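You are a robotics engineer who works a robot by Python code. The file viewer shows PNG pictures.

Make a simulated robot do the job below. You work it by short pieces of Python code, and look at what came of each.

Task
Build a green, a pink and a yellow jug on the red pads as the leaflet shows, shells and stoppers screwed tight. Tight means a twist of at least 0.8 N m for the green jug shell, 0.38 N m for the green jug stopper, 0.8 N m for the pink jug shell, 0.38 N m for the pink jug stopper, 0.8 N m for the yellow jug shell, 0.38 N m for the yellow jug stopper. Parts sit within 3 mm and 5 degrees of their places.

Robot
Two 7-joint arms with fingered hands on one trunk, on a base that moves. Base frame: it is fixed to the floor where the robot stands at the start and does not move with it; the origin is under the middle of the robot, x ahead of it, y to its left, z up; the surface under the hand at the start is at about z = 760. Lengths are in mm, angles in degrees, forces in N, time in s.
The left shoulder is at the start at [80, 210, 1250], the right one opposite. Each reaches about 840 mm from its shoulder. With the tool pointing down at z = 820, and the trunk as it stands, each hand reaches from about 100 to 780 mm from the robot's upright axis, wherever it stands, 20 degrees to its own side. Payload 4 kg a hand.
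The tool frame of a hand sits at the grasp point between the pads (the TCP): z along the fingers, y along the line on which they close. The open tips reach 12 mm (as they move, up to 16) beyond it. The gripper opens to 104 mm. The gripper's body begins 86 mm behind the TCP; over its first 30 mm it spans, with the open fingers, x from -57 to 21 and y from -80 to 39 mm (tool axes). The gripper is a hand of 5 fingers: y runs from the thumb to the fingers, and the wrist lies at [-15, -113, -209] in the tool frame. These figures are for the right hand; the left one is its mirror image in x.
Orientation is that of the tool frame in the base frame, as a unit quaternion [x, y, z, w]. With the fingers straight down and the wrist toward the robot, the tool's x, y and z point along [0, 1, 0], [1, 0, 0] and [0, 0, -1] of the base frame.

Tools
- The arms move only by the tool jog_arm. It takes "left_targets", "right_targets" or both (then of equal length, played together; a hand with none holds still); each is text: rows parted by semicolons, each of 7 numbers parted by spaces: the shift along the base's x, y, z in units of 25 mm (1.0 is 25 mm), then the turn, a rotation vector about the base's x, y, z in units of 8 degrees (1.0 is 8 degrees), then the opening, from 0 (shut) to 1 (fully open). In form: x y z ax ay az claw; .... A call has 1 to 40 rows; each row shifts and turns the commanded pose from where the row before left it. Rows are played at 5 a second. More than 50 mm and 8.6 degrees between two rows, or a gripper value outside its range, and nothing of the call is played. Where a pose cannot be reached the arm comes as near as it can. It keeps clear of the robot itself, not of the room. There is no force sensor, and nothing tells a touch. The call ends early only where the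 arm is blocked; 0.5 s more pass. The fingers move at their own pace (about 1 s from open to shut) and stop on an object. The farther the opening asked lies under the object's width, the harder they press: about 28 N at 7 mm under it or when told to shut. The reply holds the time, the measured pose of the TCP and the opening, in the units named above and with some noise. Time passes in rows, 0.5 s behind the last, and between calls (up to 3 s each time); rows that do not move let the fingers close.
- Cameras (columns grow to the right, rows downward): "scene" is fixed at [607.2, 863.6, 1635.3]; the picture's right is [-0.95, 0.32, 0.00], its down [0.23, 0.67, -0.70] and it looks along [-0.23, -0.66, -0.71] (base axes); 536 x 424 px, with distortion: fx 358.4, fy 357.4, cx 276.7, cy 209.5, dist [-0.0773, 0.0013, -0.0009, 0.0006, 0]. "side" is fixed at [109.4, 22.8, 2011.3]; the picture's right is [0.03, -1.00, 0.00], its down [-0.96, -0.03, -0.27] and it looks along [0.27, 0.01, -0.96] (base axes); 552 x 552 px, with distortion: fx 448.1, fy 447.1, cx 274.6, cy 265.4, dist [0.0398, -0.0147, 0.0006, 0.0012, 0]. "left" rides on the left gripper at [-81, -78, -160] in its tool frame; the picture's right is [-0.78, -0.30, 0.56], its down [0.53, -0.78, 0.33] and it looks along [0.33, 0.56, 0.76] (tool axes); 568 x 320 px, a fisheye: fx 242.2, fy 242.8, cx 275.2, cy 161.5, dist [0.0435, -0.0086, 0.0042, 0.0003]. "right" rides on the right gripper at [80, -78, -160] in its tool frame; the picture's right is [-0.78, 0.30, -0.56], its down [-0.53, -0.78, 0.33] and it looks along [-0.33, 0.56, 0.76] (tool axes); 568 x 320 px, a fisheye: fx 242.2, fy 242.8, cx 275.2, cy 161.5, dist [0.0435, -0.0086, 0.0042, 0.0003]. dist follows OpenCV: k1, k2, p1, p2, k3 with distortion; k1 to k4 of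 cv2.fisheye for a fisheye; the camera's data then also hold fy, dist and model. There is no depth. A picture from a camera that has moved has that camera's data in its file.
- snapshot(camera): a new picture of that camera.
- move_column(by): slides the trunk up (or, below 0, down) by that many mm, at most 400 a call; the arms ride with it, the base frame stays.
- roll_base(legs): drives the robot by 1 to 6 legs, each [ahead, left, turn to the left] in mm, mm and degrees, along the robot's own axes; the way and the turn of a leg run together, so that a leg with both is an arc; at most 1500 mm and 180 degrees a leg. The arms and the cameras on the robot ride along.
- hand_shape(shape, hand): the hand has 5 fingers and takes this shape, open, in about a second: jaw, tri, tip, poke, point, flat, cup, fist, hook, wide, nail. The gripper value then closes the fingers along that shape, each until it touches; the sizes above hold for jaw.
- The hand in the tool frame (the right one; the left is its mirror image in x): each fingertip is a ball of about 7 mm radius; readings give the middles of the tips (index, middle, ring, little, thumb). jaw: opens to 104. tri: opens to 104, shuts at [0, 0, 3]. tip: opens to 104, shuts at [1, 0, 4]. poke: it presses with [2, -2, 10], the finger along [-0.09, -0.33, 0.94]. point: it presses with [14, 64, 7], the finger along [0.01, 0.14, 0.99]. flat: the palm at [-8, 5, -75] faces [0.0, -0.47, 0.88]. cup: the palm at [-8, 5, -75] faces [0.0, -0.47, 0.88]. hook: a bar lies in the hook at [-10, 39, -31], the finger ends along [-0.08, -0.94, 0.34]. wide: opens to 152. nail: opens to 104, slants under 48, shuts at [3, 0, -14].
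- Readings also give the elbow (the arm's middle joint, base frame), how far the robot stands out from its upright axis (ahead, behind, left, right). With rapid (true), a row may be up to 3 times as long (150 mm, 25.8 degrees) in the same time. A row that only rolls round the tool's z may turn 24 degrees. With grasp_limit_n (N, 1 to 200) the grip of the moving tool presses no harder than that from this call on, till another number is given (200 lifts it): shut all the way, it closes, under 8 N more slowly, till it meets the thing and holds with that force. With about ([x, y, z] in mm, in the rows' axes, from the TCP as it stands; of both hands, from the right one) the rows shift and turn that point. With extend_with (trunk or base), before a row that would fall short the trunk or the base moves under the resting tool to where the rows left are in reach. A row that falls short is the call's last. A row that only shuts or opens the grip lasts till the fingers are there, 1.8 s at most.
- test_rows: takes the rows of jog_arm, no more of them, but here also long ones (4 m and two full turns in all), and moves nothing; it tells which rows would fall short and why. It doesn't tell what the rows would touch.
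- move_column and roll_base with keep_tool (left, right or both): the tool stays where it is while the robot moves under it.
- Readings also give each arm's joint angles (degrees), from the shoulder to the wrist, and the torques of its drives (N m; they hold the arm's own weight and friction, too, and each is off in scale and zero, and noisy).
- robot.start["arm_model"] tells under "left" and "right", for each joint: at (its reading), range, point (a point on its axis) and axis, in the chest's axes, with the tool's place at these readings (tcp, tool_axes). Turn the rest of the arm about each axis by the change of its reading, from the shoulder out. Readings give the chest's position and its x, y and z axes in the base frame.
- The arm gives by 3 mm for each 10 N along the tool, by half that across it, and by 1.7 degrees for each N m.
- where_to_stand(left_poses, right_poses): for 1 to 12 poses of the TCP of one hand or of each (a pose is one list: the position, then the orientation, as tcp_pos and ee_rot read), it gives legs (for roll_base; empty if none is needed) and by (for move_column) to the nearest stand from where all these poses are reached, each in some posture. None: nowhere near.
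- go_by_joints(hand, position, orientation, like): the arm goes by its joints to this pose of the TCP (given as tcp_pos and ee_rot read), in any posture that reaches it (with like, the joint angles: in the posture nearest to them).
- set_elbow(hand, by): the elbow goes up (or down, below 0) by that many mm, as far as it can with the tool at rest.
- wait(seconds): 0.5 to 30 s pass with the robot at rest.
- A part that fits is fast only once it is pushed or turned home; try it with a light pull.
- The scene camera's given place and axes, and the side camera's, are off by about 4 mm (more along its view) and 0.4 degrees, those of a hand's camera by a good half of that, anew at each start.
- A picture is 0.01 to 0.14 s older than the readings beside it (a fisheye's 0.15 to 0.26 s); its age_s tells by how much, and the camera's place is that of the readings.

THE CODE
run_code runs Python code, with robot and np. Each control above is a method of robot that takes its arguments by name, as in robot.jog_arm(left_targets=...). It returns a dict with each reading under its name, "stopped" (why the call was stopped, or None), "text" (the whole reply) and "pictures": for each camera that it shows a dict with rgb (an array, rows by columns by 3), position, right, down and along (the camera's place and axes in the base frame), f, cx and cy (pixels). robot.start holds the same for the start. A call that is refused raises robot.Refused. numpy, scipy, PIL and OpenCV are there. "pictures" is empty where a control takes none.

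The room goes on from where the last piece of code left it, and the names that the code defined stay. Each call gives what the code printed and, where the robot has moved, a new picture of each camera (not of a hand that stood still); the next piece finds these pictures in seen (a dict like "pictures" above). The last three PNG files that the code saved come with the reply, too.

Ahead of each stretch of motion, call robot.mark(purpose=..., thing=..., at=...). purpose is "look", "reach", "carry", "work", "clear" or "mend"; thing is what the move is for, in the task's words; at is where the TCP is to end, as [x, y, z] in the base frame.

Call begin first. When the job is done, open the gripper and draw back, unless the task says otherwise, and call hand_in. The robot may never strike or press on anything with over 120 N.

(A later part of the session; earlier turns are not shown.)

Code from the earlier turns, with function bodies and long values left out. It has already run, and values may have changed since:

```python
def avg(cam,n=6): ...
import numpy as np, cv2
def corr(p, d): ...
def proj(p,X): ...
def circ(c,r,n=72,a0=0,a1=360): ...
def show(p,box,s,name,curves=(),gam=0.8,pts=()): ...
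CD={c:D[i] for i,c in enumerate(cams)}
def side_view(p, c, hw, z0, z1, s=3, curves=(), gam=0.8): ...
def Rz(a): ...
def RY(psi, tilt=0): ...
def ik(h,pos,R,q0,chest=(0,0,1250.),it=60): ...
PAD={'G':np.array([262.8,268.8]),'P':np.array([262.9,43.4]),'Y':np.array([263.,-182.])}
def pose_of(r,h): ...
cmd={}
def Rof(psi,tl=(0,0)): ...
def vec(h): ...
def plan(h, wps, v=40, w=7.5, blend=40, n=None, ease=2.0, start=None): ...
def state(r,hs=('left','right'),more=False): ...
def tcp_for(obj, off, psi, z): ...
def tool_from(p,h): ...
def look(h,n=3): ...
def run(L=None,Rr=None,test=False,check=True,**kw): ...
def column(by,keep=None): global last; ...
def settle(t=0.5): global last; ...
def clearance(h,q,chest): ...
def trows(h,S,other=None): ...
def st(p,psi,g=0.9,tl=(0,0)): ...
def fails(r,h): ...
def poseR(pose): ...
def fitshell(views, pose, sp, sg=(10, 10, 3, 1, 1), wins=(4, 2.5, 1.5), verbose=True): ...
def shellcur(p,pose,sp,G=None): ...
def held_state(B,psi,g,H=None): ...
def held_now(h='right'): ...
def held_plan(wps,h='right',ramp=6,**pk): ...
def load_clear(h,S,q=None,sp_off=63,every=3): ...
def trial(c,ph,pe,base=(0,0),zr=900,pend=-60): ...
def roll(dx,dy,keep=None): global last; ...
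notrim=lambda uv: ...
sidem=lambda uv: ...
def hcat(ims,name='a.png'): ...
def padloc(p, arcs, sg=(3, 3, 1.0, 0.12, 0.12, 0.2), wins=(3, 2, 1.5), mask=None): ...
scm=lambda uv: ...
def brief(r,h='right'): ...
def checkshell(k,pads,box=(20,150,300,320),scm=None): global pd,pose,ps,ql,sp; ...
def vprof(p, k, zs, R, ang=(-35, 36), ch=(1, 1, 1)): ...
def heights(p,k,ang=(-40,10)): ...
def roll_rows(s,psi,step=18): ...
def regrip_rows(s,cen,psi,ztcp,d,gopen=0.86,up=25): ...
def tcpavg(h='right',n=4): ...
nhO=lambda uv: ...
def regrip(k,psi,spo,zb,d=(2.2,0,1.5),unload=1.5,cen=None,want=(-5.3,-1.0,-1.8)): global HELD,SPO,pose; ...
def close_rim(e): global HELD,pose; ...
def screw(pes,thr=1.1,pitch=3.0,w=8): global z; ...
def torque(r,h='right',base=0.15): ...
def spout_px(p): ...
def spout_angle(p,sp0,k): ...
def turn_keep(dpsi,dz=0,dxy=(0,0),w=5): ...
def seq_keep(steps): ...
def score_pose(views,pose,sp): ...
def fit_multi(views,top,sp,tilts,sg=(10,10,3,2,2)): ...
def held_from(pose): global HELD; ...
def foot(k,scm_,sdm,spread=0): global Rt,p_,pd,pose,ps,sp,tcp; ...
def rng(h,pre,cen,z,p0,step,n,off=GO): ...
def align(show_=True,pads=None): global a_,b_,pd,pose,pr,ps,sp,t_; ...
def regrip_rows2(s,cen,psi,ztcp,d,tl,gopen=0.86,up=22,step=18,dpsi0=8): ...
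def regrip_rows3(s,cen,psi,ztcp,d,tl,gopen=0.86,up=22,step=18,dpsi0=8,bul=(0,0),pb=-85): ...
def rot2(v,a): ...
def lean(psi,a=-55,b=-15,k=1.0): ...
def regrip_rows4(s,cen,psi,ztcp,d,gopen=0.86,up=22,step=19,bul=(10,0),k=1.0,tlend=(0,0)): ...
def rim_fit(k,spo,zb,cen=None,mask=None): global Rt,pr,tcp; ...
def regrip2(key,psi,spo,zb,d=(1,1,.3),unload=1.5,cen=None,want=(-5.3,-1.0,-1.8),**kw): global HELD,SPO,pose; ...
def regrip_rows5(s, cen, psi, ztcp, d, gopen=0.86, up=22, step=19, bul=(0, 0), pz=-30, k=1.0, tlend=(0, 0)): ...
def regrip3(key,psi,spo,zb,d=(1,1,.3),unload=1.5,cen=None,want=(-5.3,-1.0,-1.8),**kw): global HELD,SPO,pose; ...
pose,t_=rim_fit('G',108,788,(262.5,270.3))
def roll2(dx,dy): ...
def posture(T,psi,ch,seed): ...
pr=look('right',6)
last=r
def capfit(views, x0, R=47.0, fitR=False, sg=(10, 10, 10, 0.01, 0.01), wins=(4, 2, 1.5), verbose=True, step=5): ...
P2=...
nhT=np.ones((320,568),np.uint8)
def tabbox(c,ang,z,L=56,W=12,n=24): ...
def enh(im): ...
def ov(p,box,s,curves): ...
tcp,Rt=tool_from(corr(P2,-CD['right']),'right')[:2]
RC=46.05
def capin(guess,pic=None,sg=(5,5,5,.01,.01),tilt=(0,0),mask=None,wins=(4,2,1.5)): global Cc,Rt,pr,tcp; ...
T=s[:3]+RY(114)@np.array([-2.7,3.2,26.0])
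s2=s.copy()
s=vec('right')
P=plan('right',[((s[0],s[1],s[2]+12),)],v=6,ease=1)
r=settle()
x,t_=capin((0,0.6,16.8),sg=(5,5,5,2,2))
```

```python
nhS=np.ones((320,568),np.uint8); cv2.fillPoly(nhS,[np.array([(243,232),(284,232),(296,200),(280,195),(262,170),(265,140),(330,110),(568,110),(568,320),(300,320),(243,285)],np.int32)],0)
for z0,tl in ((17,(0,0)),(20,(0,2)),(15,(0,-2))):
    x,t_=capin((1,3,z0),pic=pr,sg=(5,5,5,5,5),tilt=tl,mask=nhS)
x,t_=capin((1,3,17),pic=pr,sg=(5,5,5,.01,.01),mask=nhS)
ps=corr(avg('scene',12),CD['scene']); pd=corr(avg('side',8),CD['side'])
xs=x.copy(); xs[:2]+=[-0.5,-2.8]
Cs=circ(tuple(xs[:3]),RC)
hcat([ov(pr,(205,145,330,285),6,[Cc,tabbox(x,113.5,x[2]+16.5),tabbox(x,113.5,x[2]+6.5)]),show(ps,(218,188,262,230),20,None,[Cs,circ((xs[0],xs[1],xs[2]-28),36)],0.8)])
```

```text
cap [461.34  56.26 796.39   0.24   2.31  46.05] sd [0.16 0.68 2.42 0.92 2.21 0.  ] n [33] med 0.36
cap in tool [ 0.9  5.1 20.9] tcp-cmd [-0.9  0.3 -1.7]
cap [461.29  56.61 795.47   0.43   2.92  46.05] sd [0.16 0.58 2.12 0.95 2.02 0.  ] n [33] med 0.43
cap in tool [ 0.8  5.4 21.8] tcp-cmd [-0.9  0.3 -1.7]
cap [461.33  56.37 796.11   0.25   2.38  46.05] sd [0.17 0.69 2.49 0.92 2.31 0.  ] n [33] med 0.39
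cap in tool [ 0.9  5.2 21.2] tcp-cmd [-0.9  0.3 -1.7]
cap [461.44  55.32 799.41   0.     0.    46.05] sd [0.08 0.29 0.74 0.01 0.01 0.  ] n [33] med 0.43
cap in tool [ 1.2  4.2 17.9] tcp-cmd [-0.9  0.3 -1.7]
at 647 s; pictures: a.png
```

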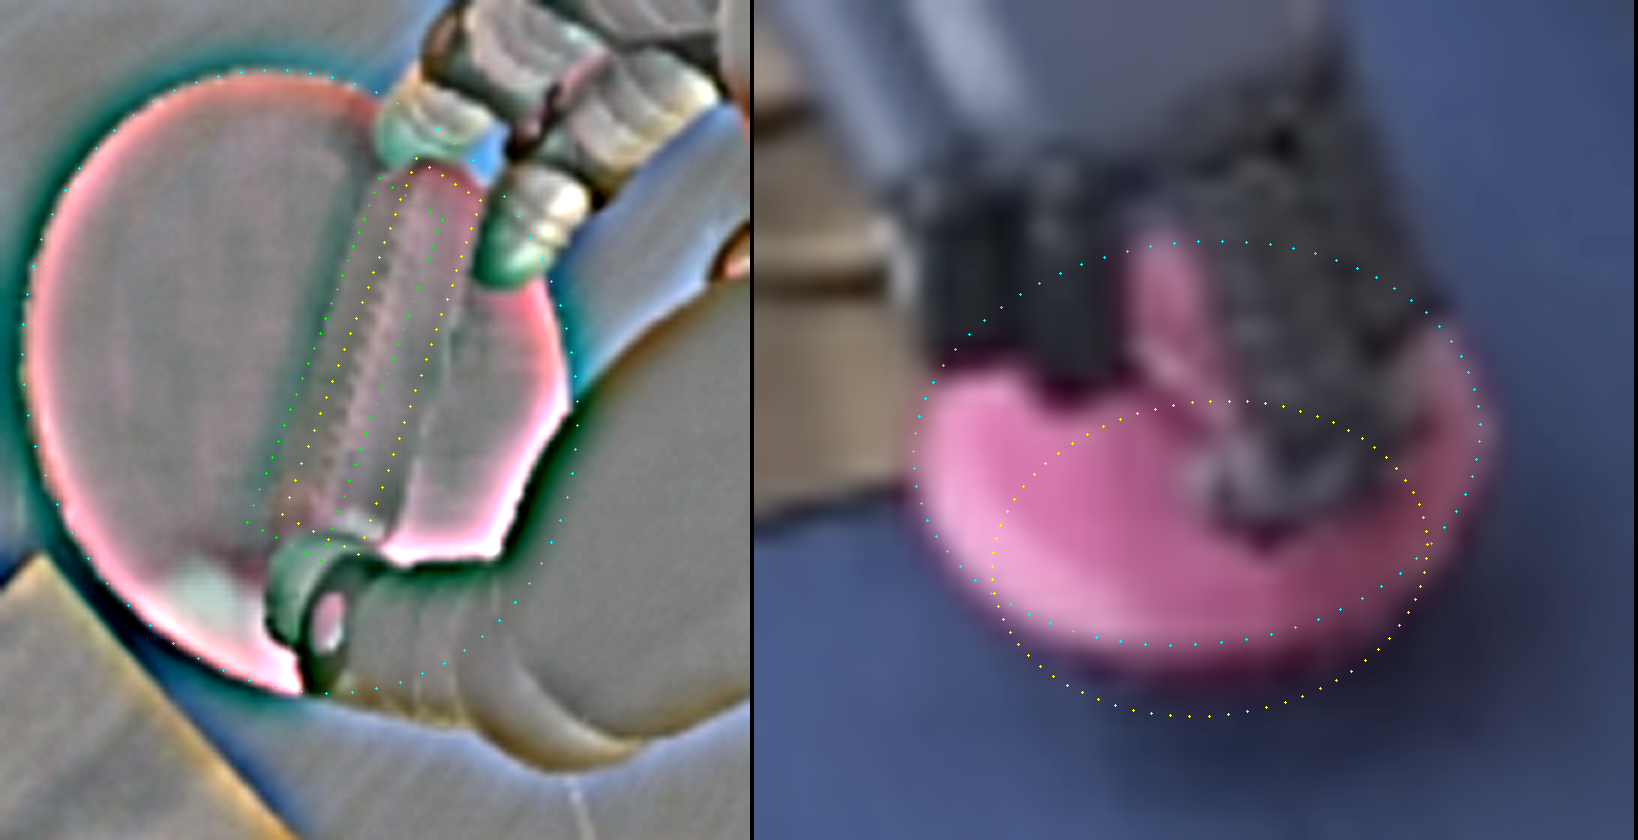

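```python
r=column(122); r=settle(); print(r['right_fingertips'])
x,t_=capin((1.2,4.2,18),sg=(5,5,5,.01,.01),mask=nhS)
for pe in (270,255,240):
    T=tcp_for((263,44.5),(1.2,4.2),pe,1120)
    P=plan('right',[((475,45,1040),125),((450,45,1135),160),((300,44,1130),pe-8),(T,pe)],v=34,w=8,blend=45)
    A=np.r_[P,[st((T[0],T[1],1085),pe,.42)],[st(tcp_for((263,44.5),(1.2,4.2),p_,1083),p_,.42) for p_ in np.linspace(pe-25,-62,39-len(P))]]
    f,why=fails(trows('right',A),'right'); print(pe,len(P),A[f][:,:4].round(0).tolist(),why)
q=np.array(last['right_joint angles']); ch=np.array(last['chest position'])
for i,x_ in enumerate(P):
    q,e=ik('right',x_[:3],Rof(x_[3],x_[5:7]),q,ch); cl,E=clearance('right',q,ch)
    if i%4==3 or i==len(P)-1: print('  ',x_[:4].round(0),q.round(0),E.round(0),cl['elbow'],cl['fore'],cl['cam'],'%.3f'%e)
```

```text
left t 648.9 pos [ 331.1  620.4 1199.7] cmd [ 325.69  617.61 1199.  ] dpos [5.41 2.79 0.7 ] psi 45.2 drot [-0.34  0.39 -0.38] w 81.6 elb [84.8, 384.2, 1212.8]
right t 648.9 pos [465.9  53.4 939.1] cmd [465.14  51.78 941.  ] dpos [ 0.76  1.62 -1.9 ] psi 114.0 drot [-0.54  0.35 -0.57] w 46.3 elb [345.4, -218.4, 1321.2]
chest [2.1, 4.8, 1457.5] [-834.0, 6.0]
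[[9.2, 39.2, 4.5], [-9.1, 25.9, 3.2], [-25.2, -4.3, -64.5], [-36.9, -5.7, -70.1], [1.1, -28.4, 2.8]]
cap [460.84  57.53 922.85  -0.    -0.    46.05] sd [0.1  0.37 1.11 0.01 0.01 0.  ] n [32] med 0.74
cap in tool [ 1.7  5.7 16. ] tcp-cmd [-0.4  1.4 -2.1]
270 23 [] 
255 21 [] 
240 20 [] 
   [ 471.   46. 1037.  127.] [   1.   73. -111.   42.  135.  -66. -102.] [ 368. -233. 1379.] Y 253 Y 246 P 185 0.000
   [ 447.   45. 1119.  157.] [  -4.   83. -109.   43.  134.  -87. -117.] [ 378. -205. 1426.] Y 299 Y 310 P 261 0.000
   [ 393.   45. 1133.  188.] [  -9.   86. -111.   52.  128.  -95. -131.] [ 378. -180. 1443.] Y 316 P 293 P 260 0.000
   [ 329.   44. 1131.  218.] [ -14.   88. -113.   65.  121.  -97. -142.] [ 374. -150. 1454.] Y 327 P 256 P 230 0.000
   [ 264.   49. 1120.  240.] [ -22.   88. -115.   76.  116.  -96. -146.] [ 365. -113. 1454.] Y 328 P 230 P 196 0.000
at 649 s; pictures: scene, right, left, side
```

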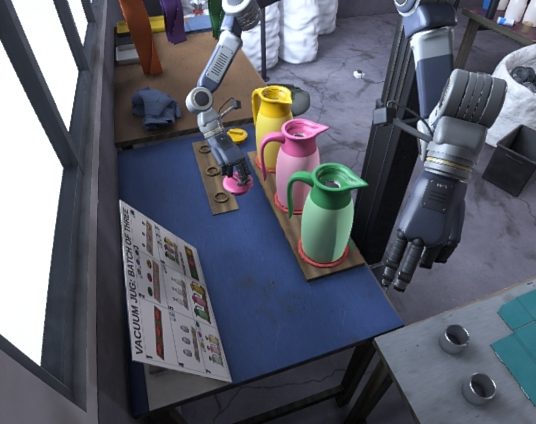

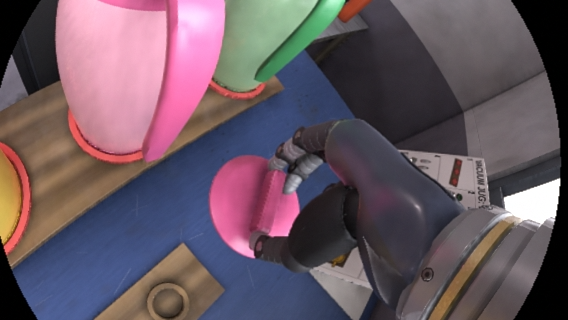

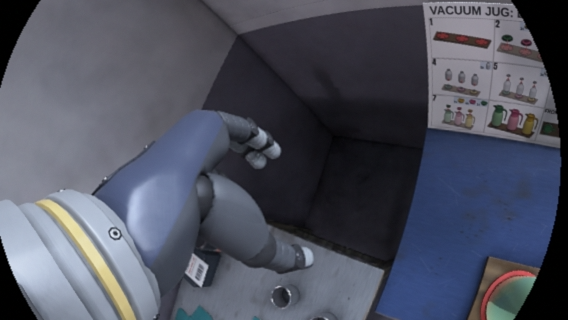

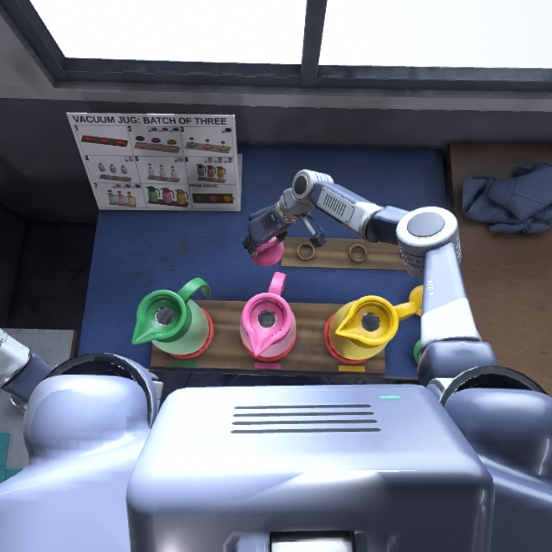

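```python
r=settle(1.0); print(r['t'],r['right_fingertips'],r['right_grip_width'])
pa=pr; x,t_=capin((1.7,5.7,17),sg=(5,5,5,.01,.01),mask=nhS)
hcat([show(pa,(205,145,330,285),7,None,[],0.8),show(pr,(205,145,330,285),7,None,[Cc],0.8)])
```

```text
650.4 [[9.2, 39.2, 4.5], [-9.1, 25.9, 3.2], [-25.2, -4.3, -64.5], [-36.9, -5.7, -70.1], [1.1, -28.4, 2.8]] 46.5
cap [460.93  57.53 922.92  -0.    -0.    46.05] sd [0.1  0.36 1.07 0.01 0.01 0.  ] n [32] med 0.76
cap in tool [ 1.7  5.6 15.9] tcp-cmd [-0.3  1.4 -2.1]
at 650 s; pictures: scene, side, a.png
```

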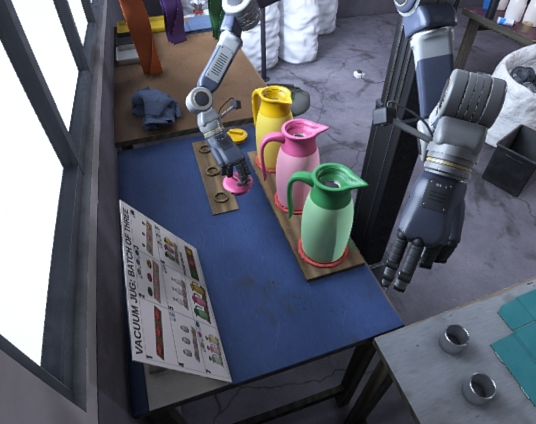

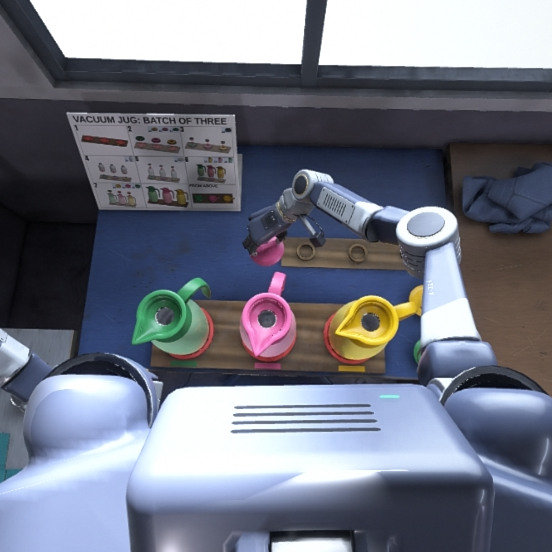

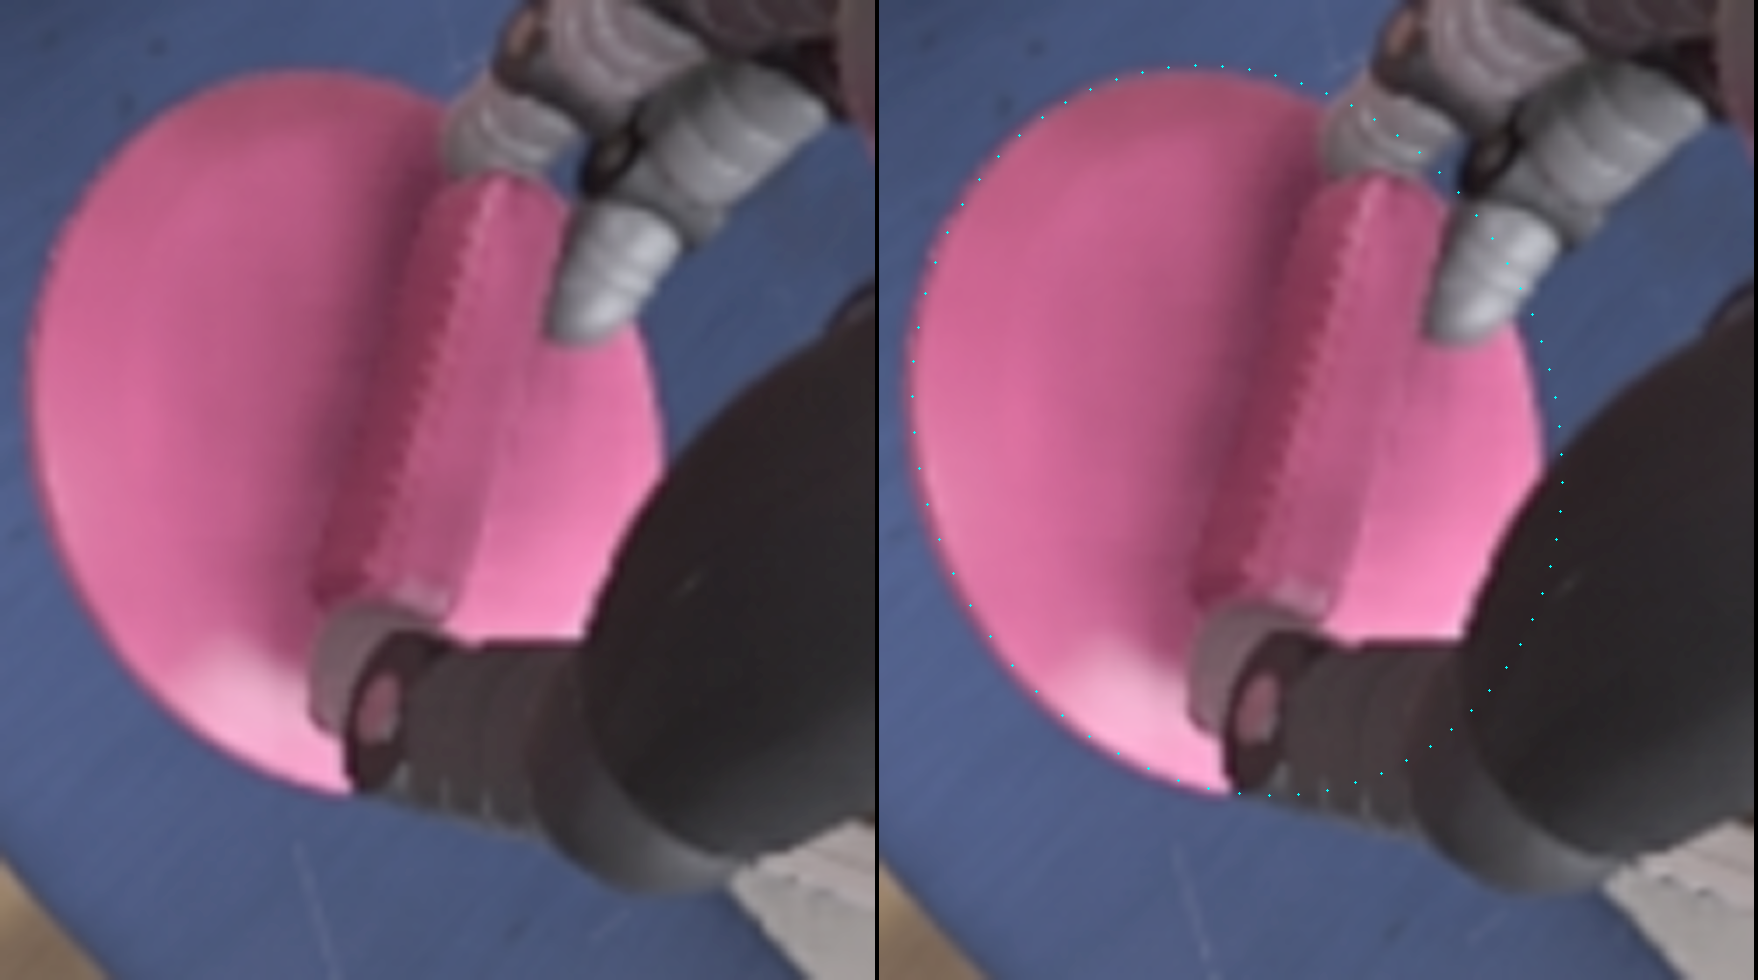

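```python
nhS=np.ones((320,568),np.uint8); cv2.fillPoly(nhS,[np.array([(252,232),(284,232),(303,214),(305,196),(280,195),(266,170),(265,140),(330,110),(568,110),(568,320),(300,320),(252,285)],np.int32)],0)
for z0,tl in ((17,(0,0)),(20,(0,4)),(19,(2,3))):
    x,t_=capin((1.7,6,z0),pic=pr,sg=(5,5,5,6,6),tilt=tl,mask=nhS,wins=(4,2.5,1.5))
    a=Rt.T@poseR(x)[:,2]; print('  axis in tool',np.degrees(a[:2]).round(1))
def tab_on(x,ang,h,L=55,W=12):
    return tabbox((0,0),ang,h,L,W)@poseR(x).T+x[:3]
hcat([show(pr,(205,145,330,285),7,None,[Cc,tab_on(x,113.5,17.5),tab_on(x,113.5,6.5)],0.8)])
xx,tt=capin((-2.6,3.2,42.6),pic=P2,sg=(5,5,5,6,6),mask=nhT); print(np.degrees((Rt.T@poseR(xx)[:,2])[:2]))
```

```text
cap [460.74  57.2  921.43  -3.     1.67  46.05] sd [0.09 0.28 0.55 0.51 0.46 0.  ] n [41] med 0.37
cap in tool [ 2.   5.4 17.4] tcp-cmd [-0.3  1.4 -2.1]
  axis in tool [-2.2  1.8]
cap [460.74  57.24 921.37  -2.95   1.72  46.05] sd [0.09 0.28 0.56 0.51 0.46 0.  ] n [41] med 0.38
cap in tool [ 2.   5.5 17.5] tcp-cmd [-0.3  1.4 -2.1]
  axis in tool [-2.3  1.7]
cap [460.74  57.23 921.38  -2.96   1.7   46.05] sd [0.09 0.28 0.56 0.51 0.46 0.  ] n [41] med 0.38
cap in tool [ 2.   5.5 17.5] tcp-cmd [-0.3  1.4 -2.1]
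  axis in tool [-2.3  1.7]
cap [462.61  52.05 788.06   0.64  -0.5   46.05] sd [0.09 0.32 0.68 0.47 0.43 0.  ] n [54] med 0.33
cap in tool [-2.8  3.7 43.8] tcp-cmd [  -3.5   -3.9 -109.1]
[ 1.11 -0.71]
at 650 s; pictures: a.png
```

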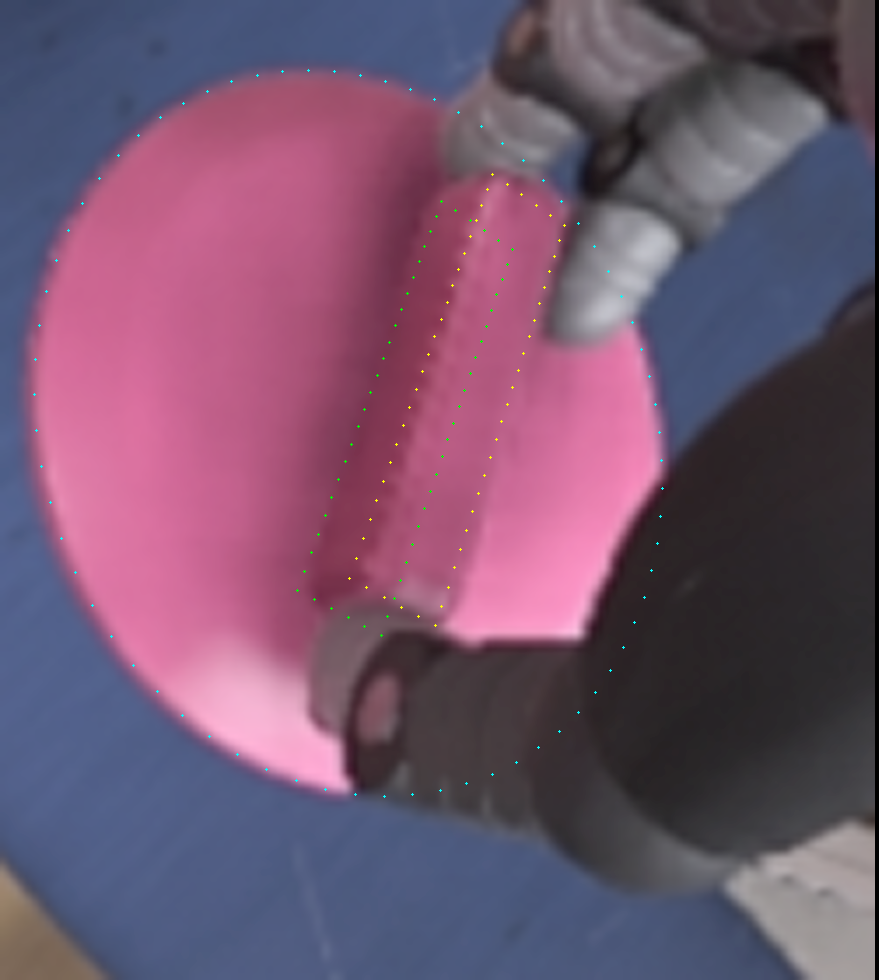

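```python
a_=np.array([-0.043,0.032,-1.]); a_/=np.linalg.norm(a_); HELD=dict(bot=np.array([2,5.5,17.5]),a=a_)
S=held_plan([((472,50,1020),125),((450,46,1118),160),((300,44,1112),255),((263.3,43.5,1104),265)],v=32,w=7.8,blend=45)
r=run(None,S,more=True); r=settle()
def stp_align(k,sp,zb=787.6,show_=True):
    global x,t_,a_,pose,rim
    x,t_=capin(HELD['bot'],sg=(5,5,5,4,4),mask=nhS,wins=(4,2.5,1.5)); a_=Rt.T@poseR(x)[:,2]; print('axis in tool',np.degrees(a_[:2]).round(1))
    # the jug in the same picture, cap masked out
    mk=nhT.copy(); cv2.fillPoly(mk,[np.round(proj(pr,x[:3]+(Cc-x[:3])*1.07)).astype(np.int32)],0)
    best=[]
    for dx,dy in [(0,0),(3,0),(-3,0),(0,3),(0,-3)]:
        po,E=fitshell([(pr,'brnc',mk,.4)],np.r_[PAD[k]+[dx,dy],zb,0,0],sp,sg=(10,10,1.,.3,.3),wins=(3,2,1.5),verbose=False); best.append((score_pose([(pr,'brnc',mk,.4)],po,sp),po))
    best.sort(key=lambda b:-b[0]); pose,E=fitshell([(pr,'brnc',mk,.4)],best[0][1],sp,sg=(10,10,1.,.3,.3),wins=(2,1.5))
    rim=pose[:3]+273.3*poseR(pose)[:,2]; print('score %.2f'%best[0][0],'rim',rim.round(1),'cap-rim',(x[:3]-rim).round(1),'tilt',x[3:5].round(1))
    if show_: hcat([show(pr,(130,120,330,320),5,None,shellcur(pr,pose,sp)[:2]+[Cc],0.8)])
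stp_align('P',170)
ps=corr(avg('scene',10),CD['scene'])
hcat([side_view(ps,PAD['P'],80,1030,1130,6,[Cc,circ((*rim[:2],rim[2]),53)])],'b.png')
```

```text
["right joints allow a turn about the tool's z of: [170.0, -10.0]"]
right t 655.5 pos [ 262.5   50.4 1118.8] cmd [ 262.58   49.64 1121.39] dpos [-0.08  0.76 -2.59] psi 265.0 drot [-0.02 -0.36 -0.15] w 46.5 elb [352.8, -85.6, 1457.5]
   tips [[9.3, 38.2, 4.6], [-8.6, 25.8, 3.9], [-25.2, -4.3, -64.5], [-36.9, -5.7, -70.1], [1.1, -28.4, 2.8]] 
   q [-27.3, 88.0, -116.2, 78.4, 107.8, -100.1, -162.3] tq [-0.01, 12.0, 3.95, 0.38, 0.48, -0.97, 0.0] chest [1.6, 5.9, 1460.4]
cap [ 263.59   42.52 1098.24   -1.71    1.43   46.05] sd [0.23 0.28 0.6  0.7  0.36 0.  ] n [41] med 0.33
cap in tool [ 1.7  6.7 20.8] tcp-cmd [ 0.7  0.3 -2.5]
axis in tool [-0.8 -0.2]
Traceback (most recent call last):
  File "code255", line 15, in <module>
    stp_align('P',170)
    ~~~~~~~~~^^^^^^^^^
  File "code255", line 11, in stp_align
    po,E=fitshell([(pr,'brnc',mk,.4)],np.r_[PAD[k]+[dx,dy],zb,0,0],sp,sg=(10,10,1.,.3,.3),wins=(3,2,1.5),verbose=False); best.append((score_pose([(pr,'brnc',mk,.4)],po,sp),po))
         ~~~~~~~~^^^^^^^^^^^^^^^^^^^^^^^^^^^^^^^^^^^^^^^^^^^^^^^^^^^^^^^^^^^^^^^^^^^^^^^^^^^^^^^^^^^^^^^^^^^^^^^^^^^^^^
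  File "code112", line 8, in fitshell
    X,N,M,T=shell_model(v,pose,sp,GS,parts); e,n,good=find_edges(v,X,N,win); good&=M&vis_mask(v,pose,sp,X,mk)
                                                                                     ~~~~~~~~^^^^^^^^^^^^^^^^
  File "code108", line 38, in vis_mask
    if extra is not None: m&=extra(uv)
                             ~~~~~^^^^
TypeError: 'numpy.ndarray' object is not callable
at 656 s; pictures: scene, right, side
```

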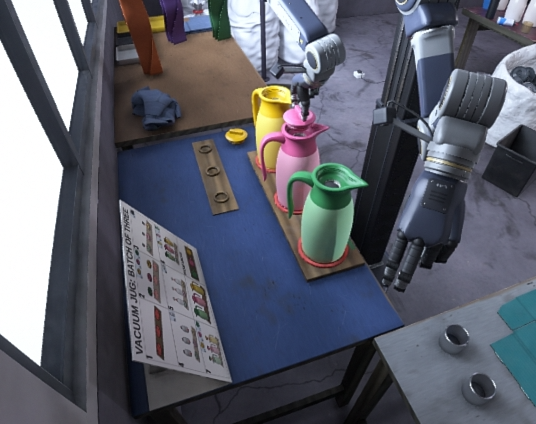

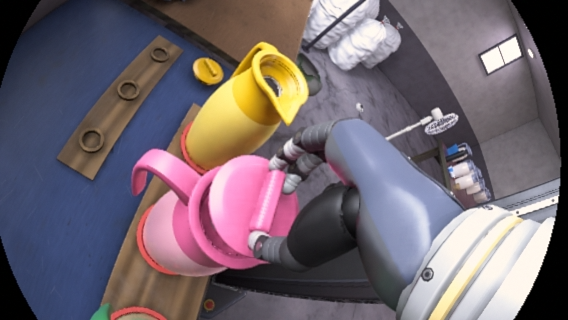

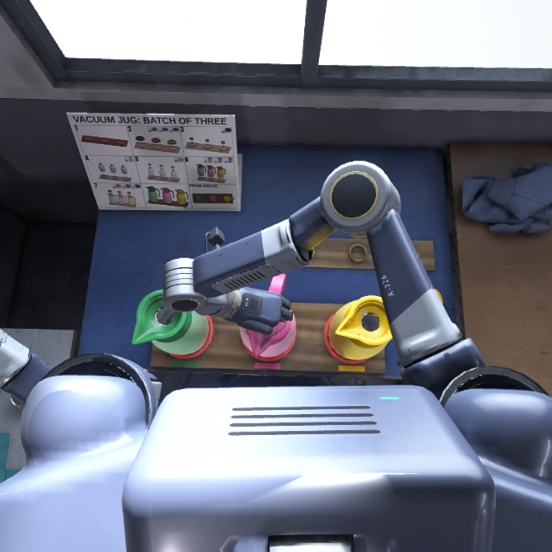

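```python
def mfun(mk):
    def f(uv):
        u=np.round(uv).astype(int); return mk[np.clip(u[:,1],0,mk.shape[0]-1),np.clip(u[:,0],0,mk.shape[1]-1)]>0
    return f
def stp_align(k,sp,zb=787.6,show_=True,pic=None,mask=None,sgt=4):
    global x,t_,a_,pose,rim
    x,t_=capin(HELD['bot'],sg=(5,5,5,sgt,sgt),mask=nhS if mask is None else mask,wins=(3,2,1.5),pic=pic); a_=Rt.T@poseR(x)[:,2]; print('axis in tool',np.degrees(a_[:2]).round(1))
    mk=nhT.copy(); cv2.fillPoly(mk,[np.round(proj(pr,x[:3]+(Cc-x[:3])*1.07)).astype(np.int32)],0); mk=mfun(mk)
    best=[]
    for dx,dy in [(0,0),(3,0),(-3,0),(0,3),(0,-3)]:
        po,E=fitshell([(pr,'brnc',mk,.4)],np.r_[PAD[k]+[dx,dy],zb,0,0],sp,sg=(10,10,1.,.3,.3),wins=(3,2,1.5),verbose=False); best.append((score_pose([(pr,'brnc',mk,.4)],po,sp),po))
    best.sort(key=lambda b:-b[0]); pose,E=fitshell([(pr,'brnc',mk,.4)],best[0][1],sp,sg=(10,10,1.,.3,.3),wins=(2,1.5))
    rim=pose[:3]+273.3*poseR(pose)[:,2]; print('score %.2f'%best[0][0],'rim',rim.round(1),'cap-rim',(x[:3]-rim).round(1),'tilt',x[3:5].round(1))
    if show_: hcat([show(pr,(130,140,310,290),7,None,shellcur(pr,pose,sp)[:2]+[Cc],1.2)])
stp_align('P',170)
ps=corr(avg('scene',10),CD['scene'])
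hcat([side_view(ps,PAD['P'],80,1030,1130,6,[Cc,circ((*rim[:2],rim[2]),53)])],'b.png')
```

```text
cap [ 263.58   42.49 1098.13   -1.79    1.38   46.05] sd [0.23 0.27 0.6  0.68 0.37 0.  ] n [41] med 0.33
cap in tool [ 1.7  6.8 20.9] tcp-cmd [ 0.7  0.3 -2.5]
axis in tool [-0.9 -0.2]
shell [261.27  45.18 790.3   -0.01   0.09] sd [0.22 0.25 0.72 0.08 0.07] n [87] med 0.49
score 0.86 rim [ 261.7   45.2 1063.6] cap-rim [ 1.9 -2.7 34.5] tilt [-1.8  1.4]
at 656 s; pictures: a.png, b.png
```

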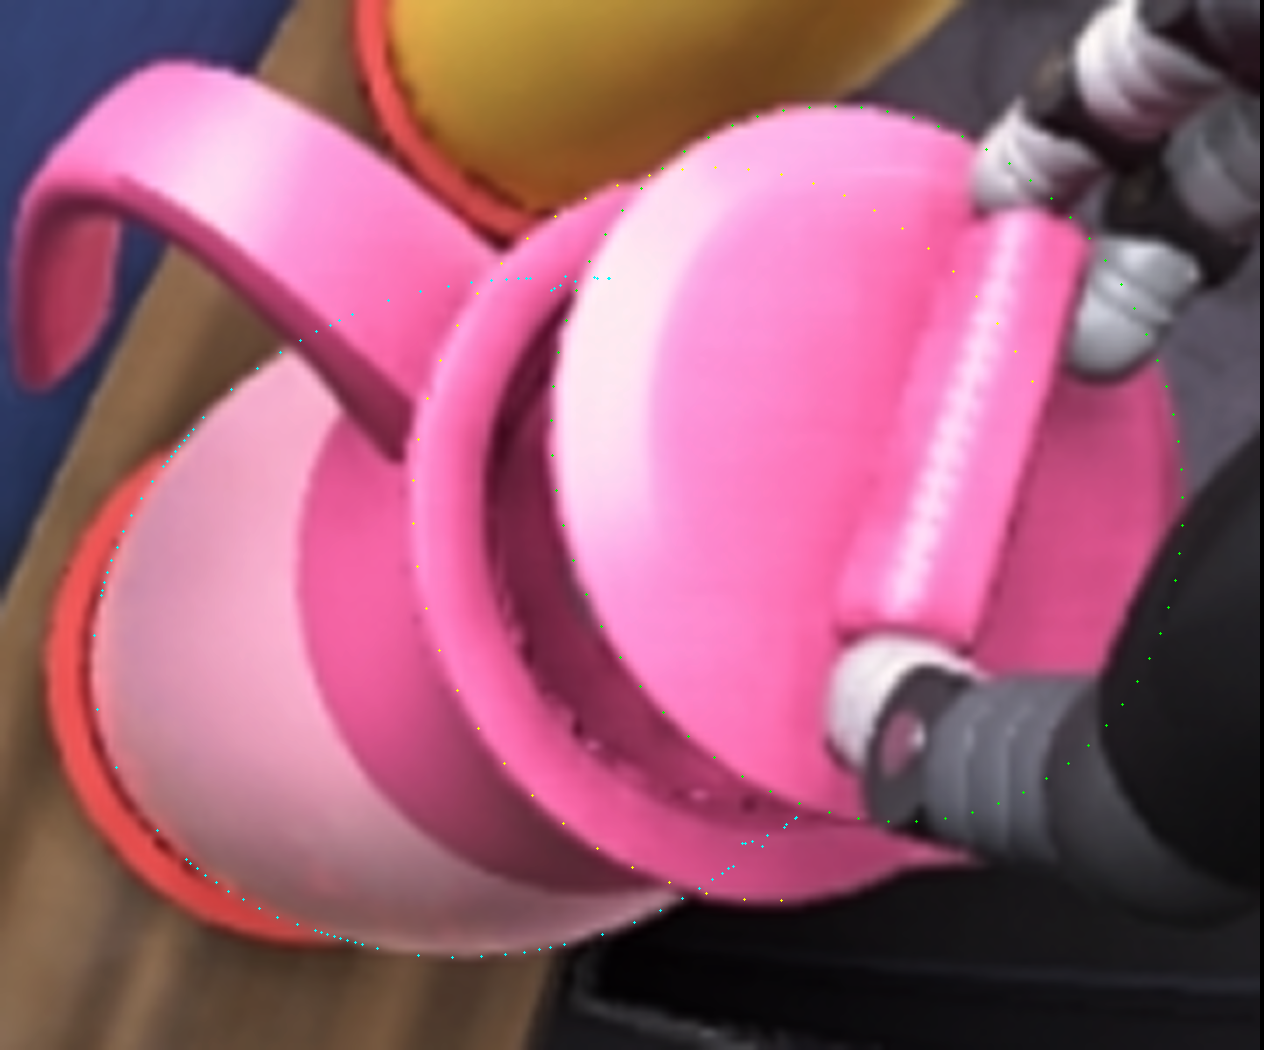

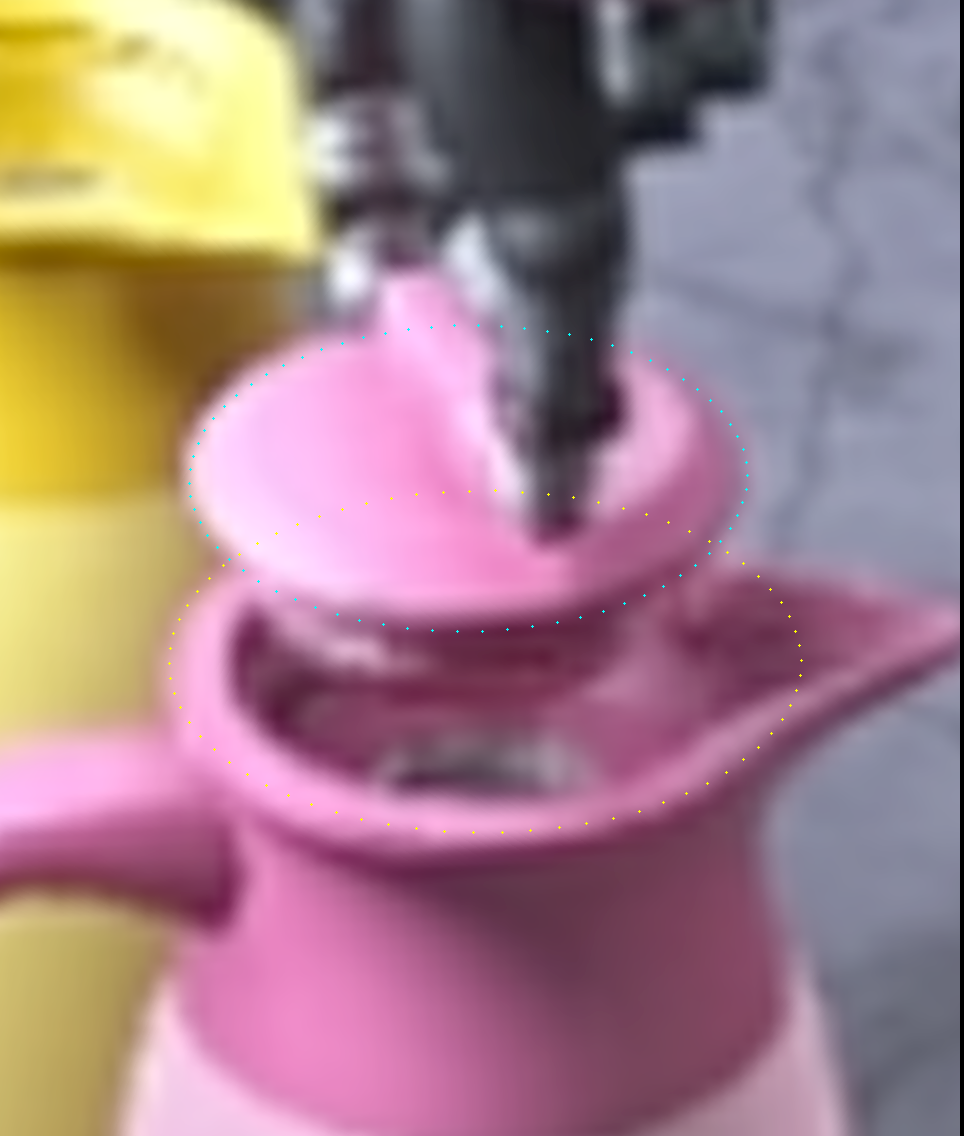

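```python
HELD=dict(bot=np.array([1.9,5.7,18.0]),a=np.array([-0.033,0.024,-1.])/np.linalg.norm([-0.033,0.024,-1.])); B=held_now(); print(B)
c=B[:2]+[-2.4,1.7]; z=1086.5
r=run(None,held_plan([((c[0],c[1],1096),),((c[0],c[1],z),)],v=6,ramp=2,blend=3,ease=1),quiet=True); brief(r)
def dz(r): return pose_of(r,'right')[0][2]-cmd['right']['p'][2]
d0=dz(r)
for i in range(7):
    z-=3.5; r=run(None,held_plan([((c[0],c[1],z),)],v=3.5,ramp=1,n=1),quiet=True); brief(r)
    if dz(r)>max(d0,-2.2)+1.6: break
r=settle(); brief(r)
stp_align('P',170)
ps=corr(avg('scene',10),CD['scene'])
hcat([side_view(ps,PAD['P'],80,1030,1130,6,[Cc,circ((*rim[:2],rim[2]),53)])],'b.png')
```

```text
[ 263.16   43.3  1103.51]
["right joints allow a turn about the tool's z of: [160.0, -20.0]"]
t 657.2 Bz 1086.5 psi 265.0 dpos [-1.   1.3 -1.9] lag [ 0.12 -0.35 -0.27] w 46.8 tq [0.07, 12.99, 3.46, 0.87, 0.36, -0.83, 0.03] thumb [-0.1, -28.9, 3.1] idx [7.6, 38.5, 4.2]
["right joints allow a turn about the tool's z of: [160.0, -20.0]"]
t 657.9 Bz 1083.0 psi 265.0 dpos [ 0.2  0.7 -1.4] lag [ 0.01 -0.35 -0.38] w 46.7 tq [0.34, 13.46, 3.49, 0.99, 0.42, -0.83, -0.04] thumb [-0.1, -28.9, 3.1] idx [9.7, 37.6, 3.8]
["right joints allow a turn about the tool's z of: [160.0, -20.0]"]
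t 658.6 Bz 1079.5 psi 265.0 dpos [ 0.1  1.1 -0.5] lag [ 0.01 -0.35 -0.38] w 46.7 tq [0.85, 12.63, 3.37, 0.9, 0.4, -0.84, 0.02] thumb [-0.1, -28.9, 3.1] idx [9.7, 37.6, 3.8]
["right joints allow a turn about the tool's z of: [160.0, -20.0]"]
t 659.4 Bz 1076.0 psi 265.0 dpos [-0.1  2.1  0.2] lag [ 0.12 -0.35 -0.39] w 46.4 tq [0.67, 12.58, 3.45, 0.72, 0.35, -0.83, 0.0] thumb [1.8, -29.4, 3.1] idx [9.7, 37.6, 3.8]
t 659.9 Bz 1076.0 psi 265.0 dpos [-0.1  2.   0.1] lag [ 0.   -0.46 -0.38] w 46.8 tq [0.33, 12.85, 3.7, 0.54, 0.4, -0.84, 0.03] thumb [1.8, -29.4, 3.1] idx [8.4, 38.1, 3.7]
cap [ 260.55   45.75 1072.41   -1.43    2.02   46.05] sd [0.21 0.31 0.67 0.92 0.49 0.  ] n [37] med 0.22
cap in tool [ 1.1  6.7 20.6] tcp-cmd [ 0.6  1.7 -1.1]
axis in tool [ 0.5 -0.4]
shell [262.11  45.22 790.    -0.03  -0.1 ] sd [0.23 0.25 0.54 0.08 0.07] n [94] med 0.57
score 0.84 rim [ 261.6   45.4 1063.3] cap-rim [-1.1  0.4  9.1] tilt [-1.4  2. ]
at 660 s; pictures: scene, right, side, a.png, b.png
```

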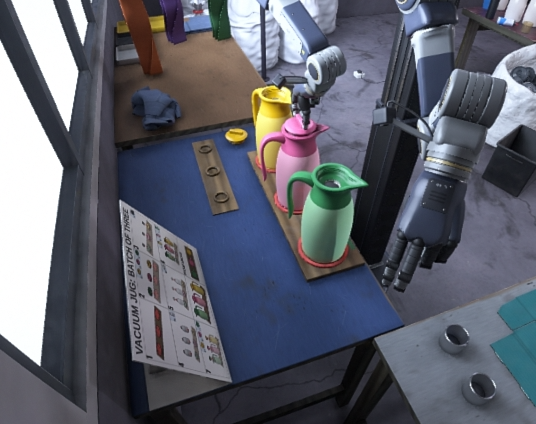

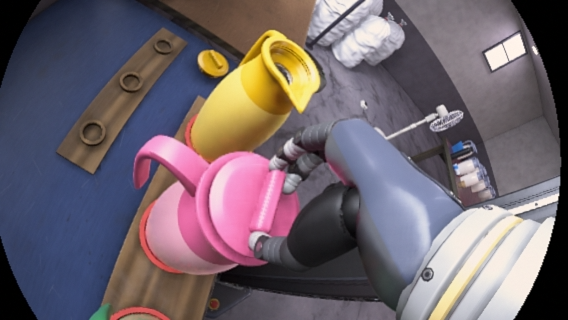

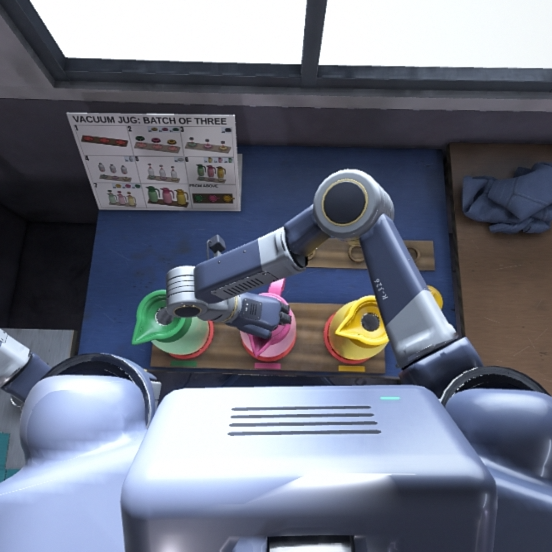

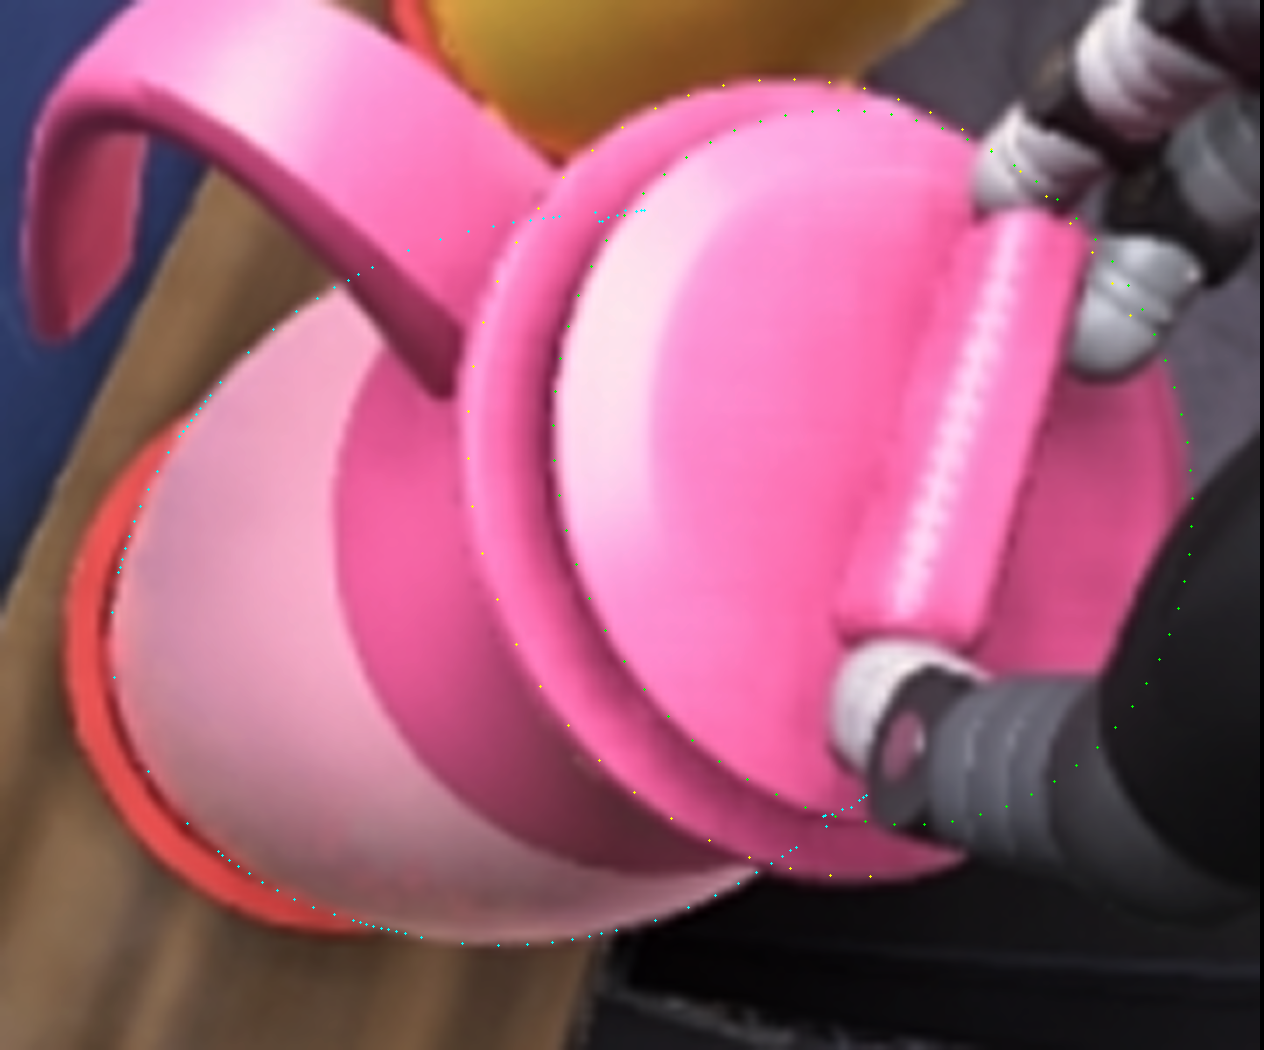

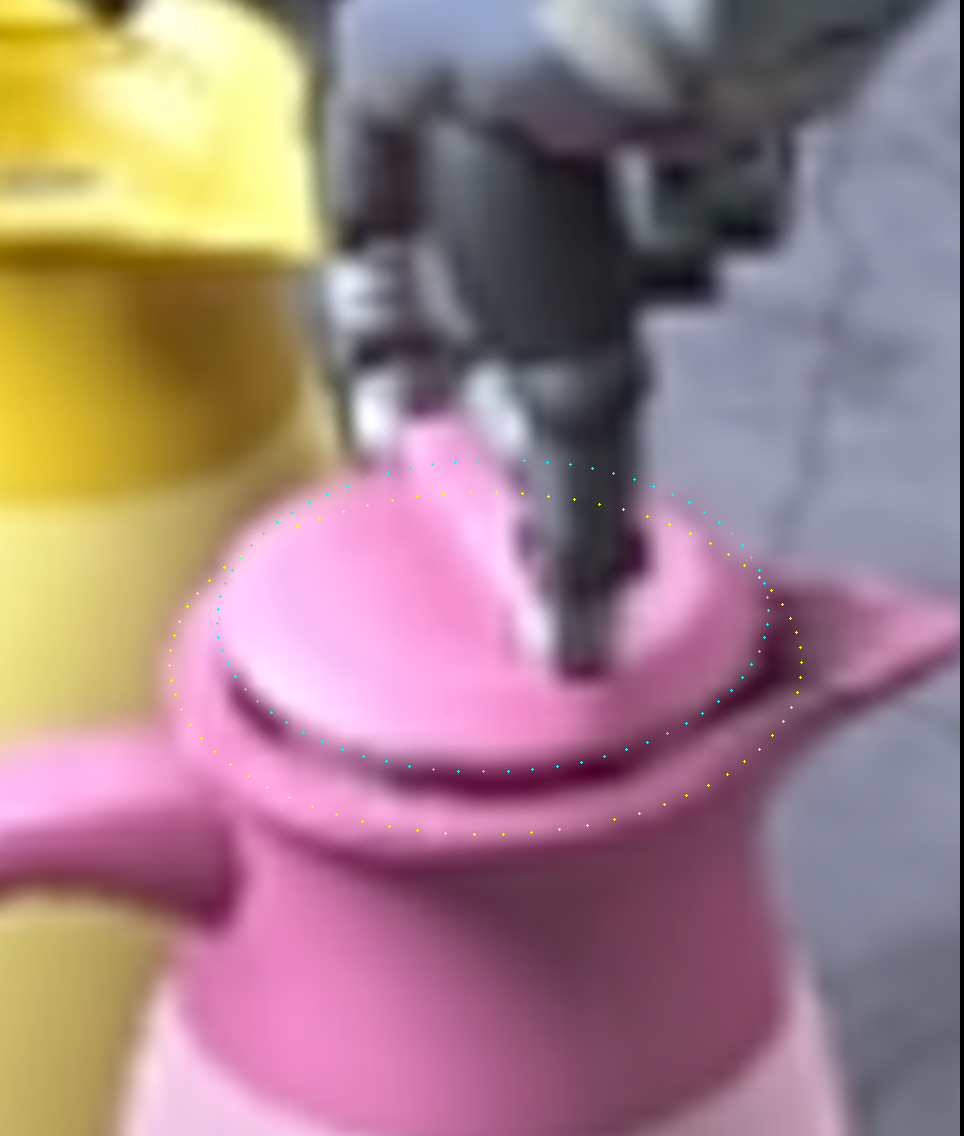

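```python
for i in range(3):
    z-=3; r=run(None,held_plan([((c[0],c[1],z),)],v=3.5,ramp=1,n=1),quiet=True); brief(r)
    if dz(r)>1.3: break
r=settle(); brief(r)
stp_align('P',170)
```

```text
["right joints allow a turn about the tool's z of: [160.0, -20.0]"]
t 660.8 Bz 1073.0 psi 265.0 dpos [ 0.6  0.9 -1.3] lag [ 0.   -0.46 -0.38] w 46.8 tq [0.13, 13.46, 3.81, 0.55, 0.17, -0.53, -0.07] thumb [0.5, -28.1, 3.7] idx [9.1, 38.0, 4.1]
["right joints allow a turn about the tool's z of: [160.0, -20.0]"]
t 661.5 Bz 1070.0 psi 265.0 dpos [-0.8  0.9  0.8] lag [ 0.12 -0.47 -0.38] w 46.8 tq [0.33, 10.99, 3.19, 0.34, -0.01, 0.51, -0.22] thumb [0.5, -28.1, 3.7] idx [8.5, 37.9, 4.0]
["right joints allow a turn about the tool's z of: [160.0, -10.0]"]
t 662.2 Bz 1067.0 psi 265.0 dpos [-0.7  1.   3.4] lag [ 0.23 -0.47 -0.39] w 47.5 tq [0.16, 8.51, 1.69, -0.03, -0.57, 1.23, -0.21] thumb [0.5, -28.1, 3.7] idx [8.5, 37.9, 4.0]
t 662.7 Bz 1067.0 psi 265.0 dpos [-0.4  0.9  3.6] lag [ 0.   -0.46 -0.5 ] w 47.1 tq [-0.5, 8.44, 1.55, -0.59, -0.6, 1.28, -0.26] thumb [0.4, -28.2, 3.6] idx [8.5, 37.9, 4.0]
cap [ 260.47   43.05 1068.98   -2.07    1.51   46.05] sd [0.2  0.3  0.6  0.89 0.44 0.  ] n [37] med 0.26
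cap in tool [ 1.   7.8 20.6] tcp-cmd [0.8 0.1 4.5]
axis in tool [-0.1 -1. ]
shell [262.07  44.12 790.35  -0.15  -0.02] sd [0.22 0.28 0.53 0.09 0.06] n [94] med 0.57
score 0.80 rim [ 262.    44.8 1063.6] cap-rim [-1.5 -1.8  5.3] tilt [-2.1  1.5]
at 663 s; pictures: scene, right, side, a.png
```

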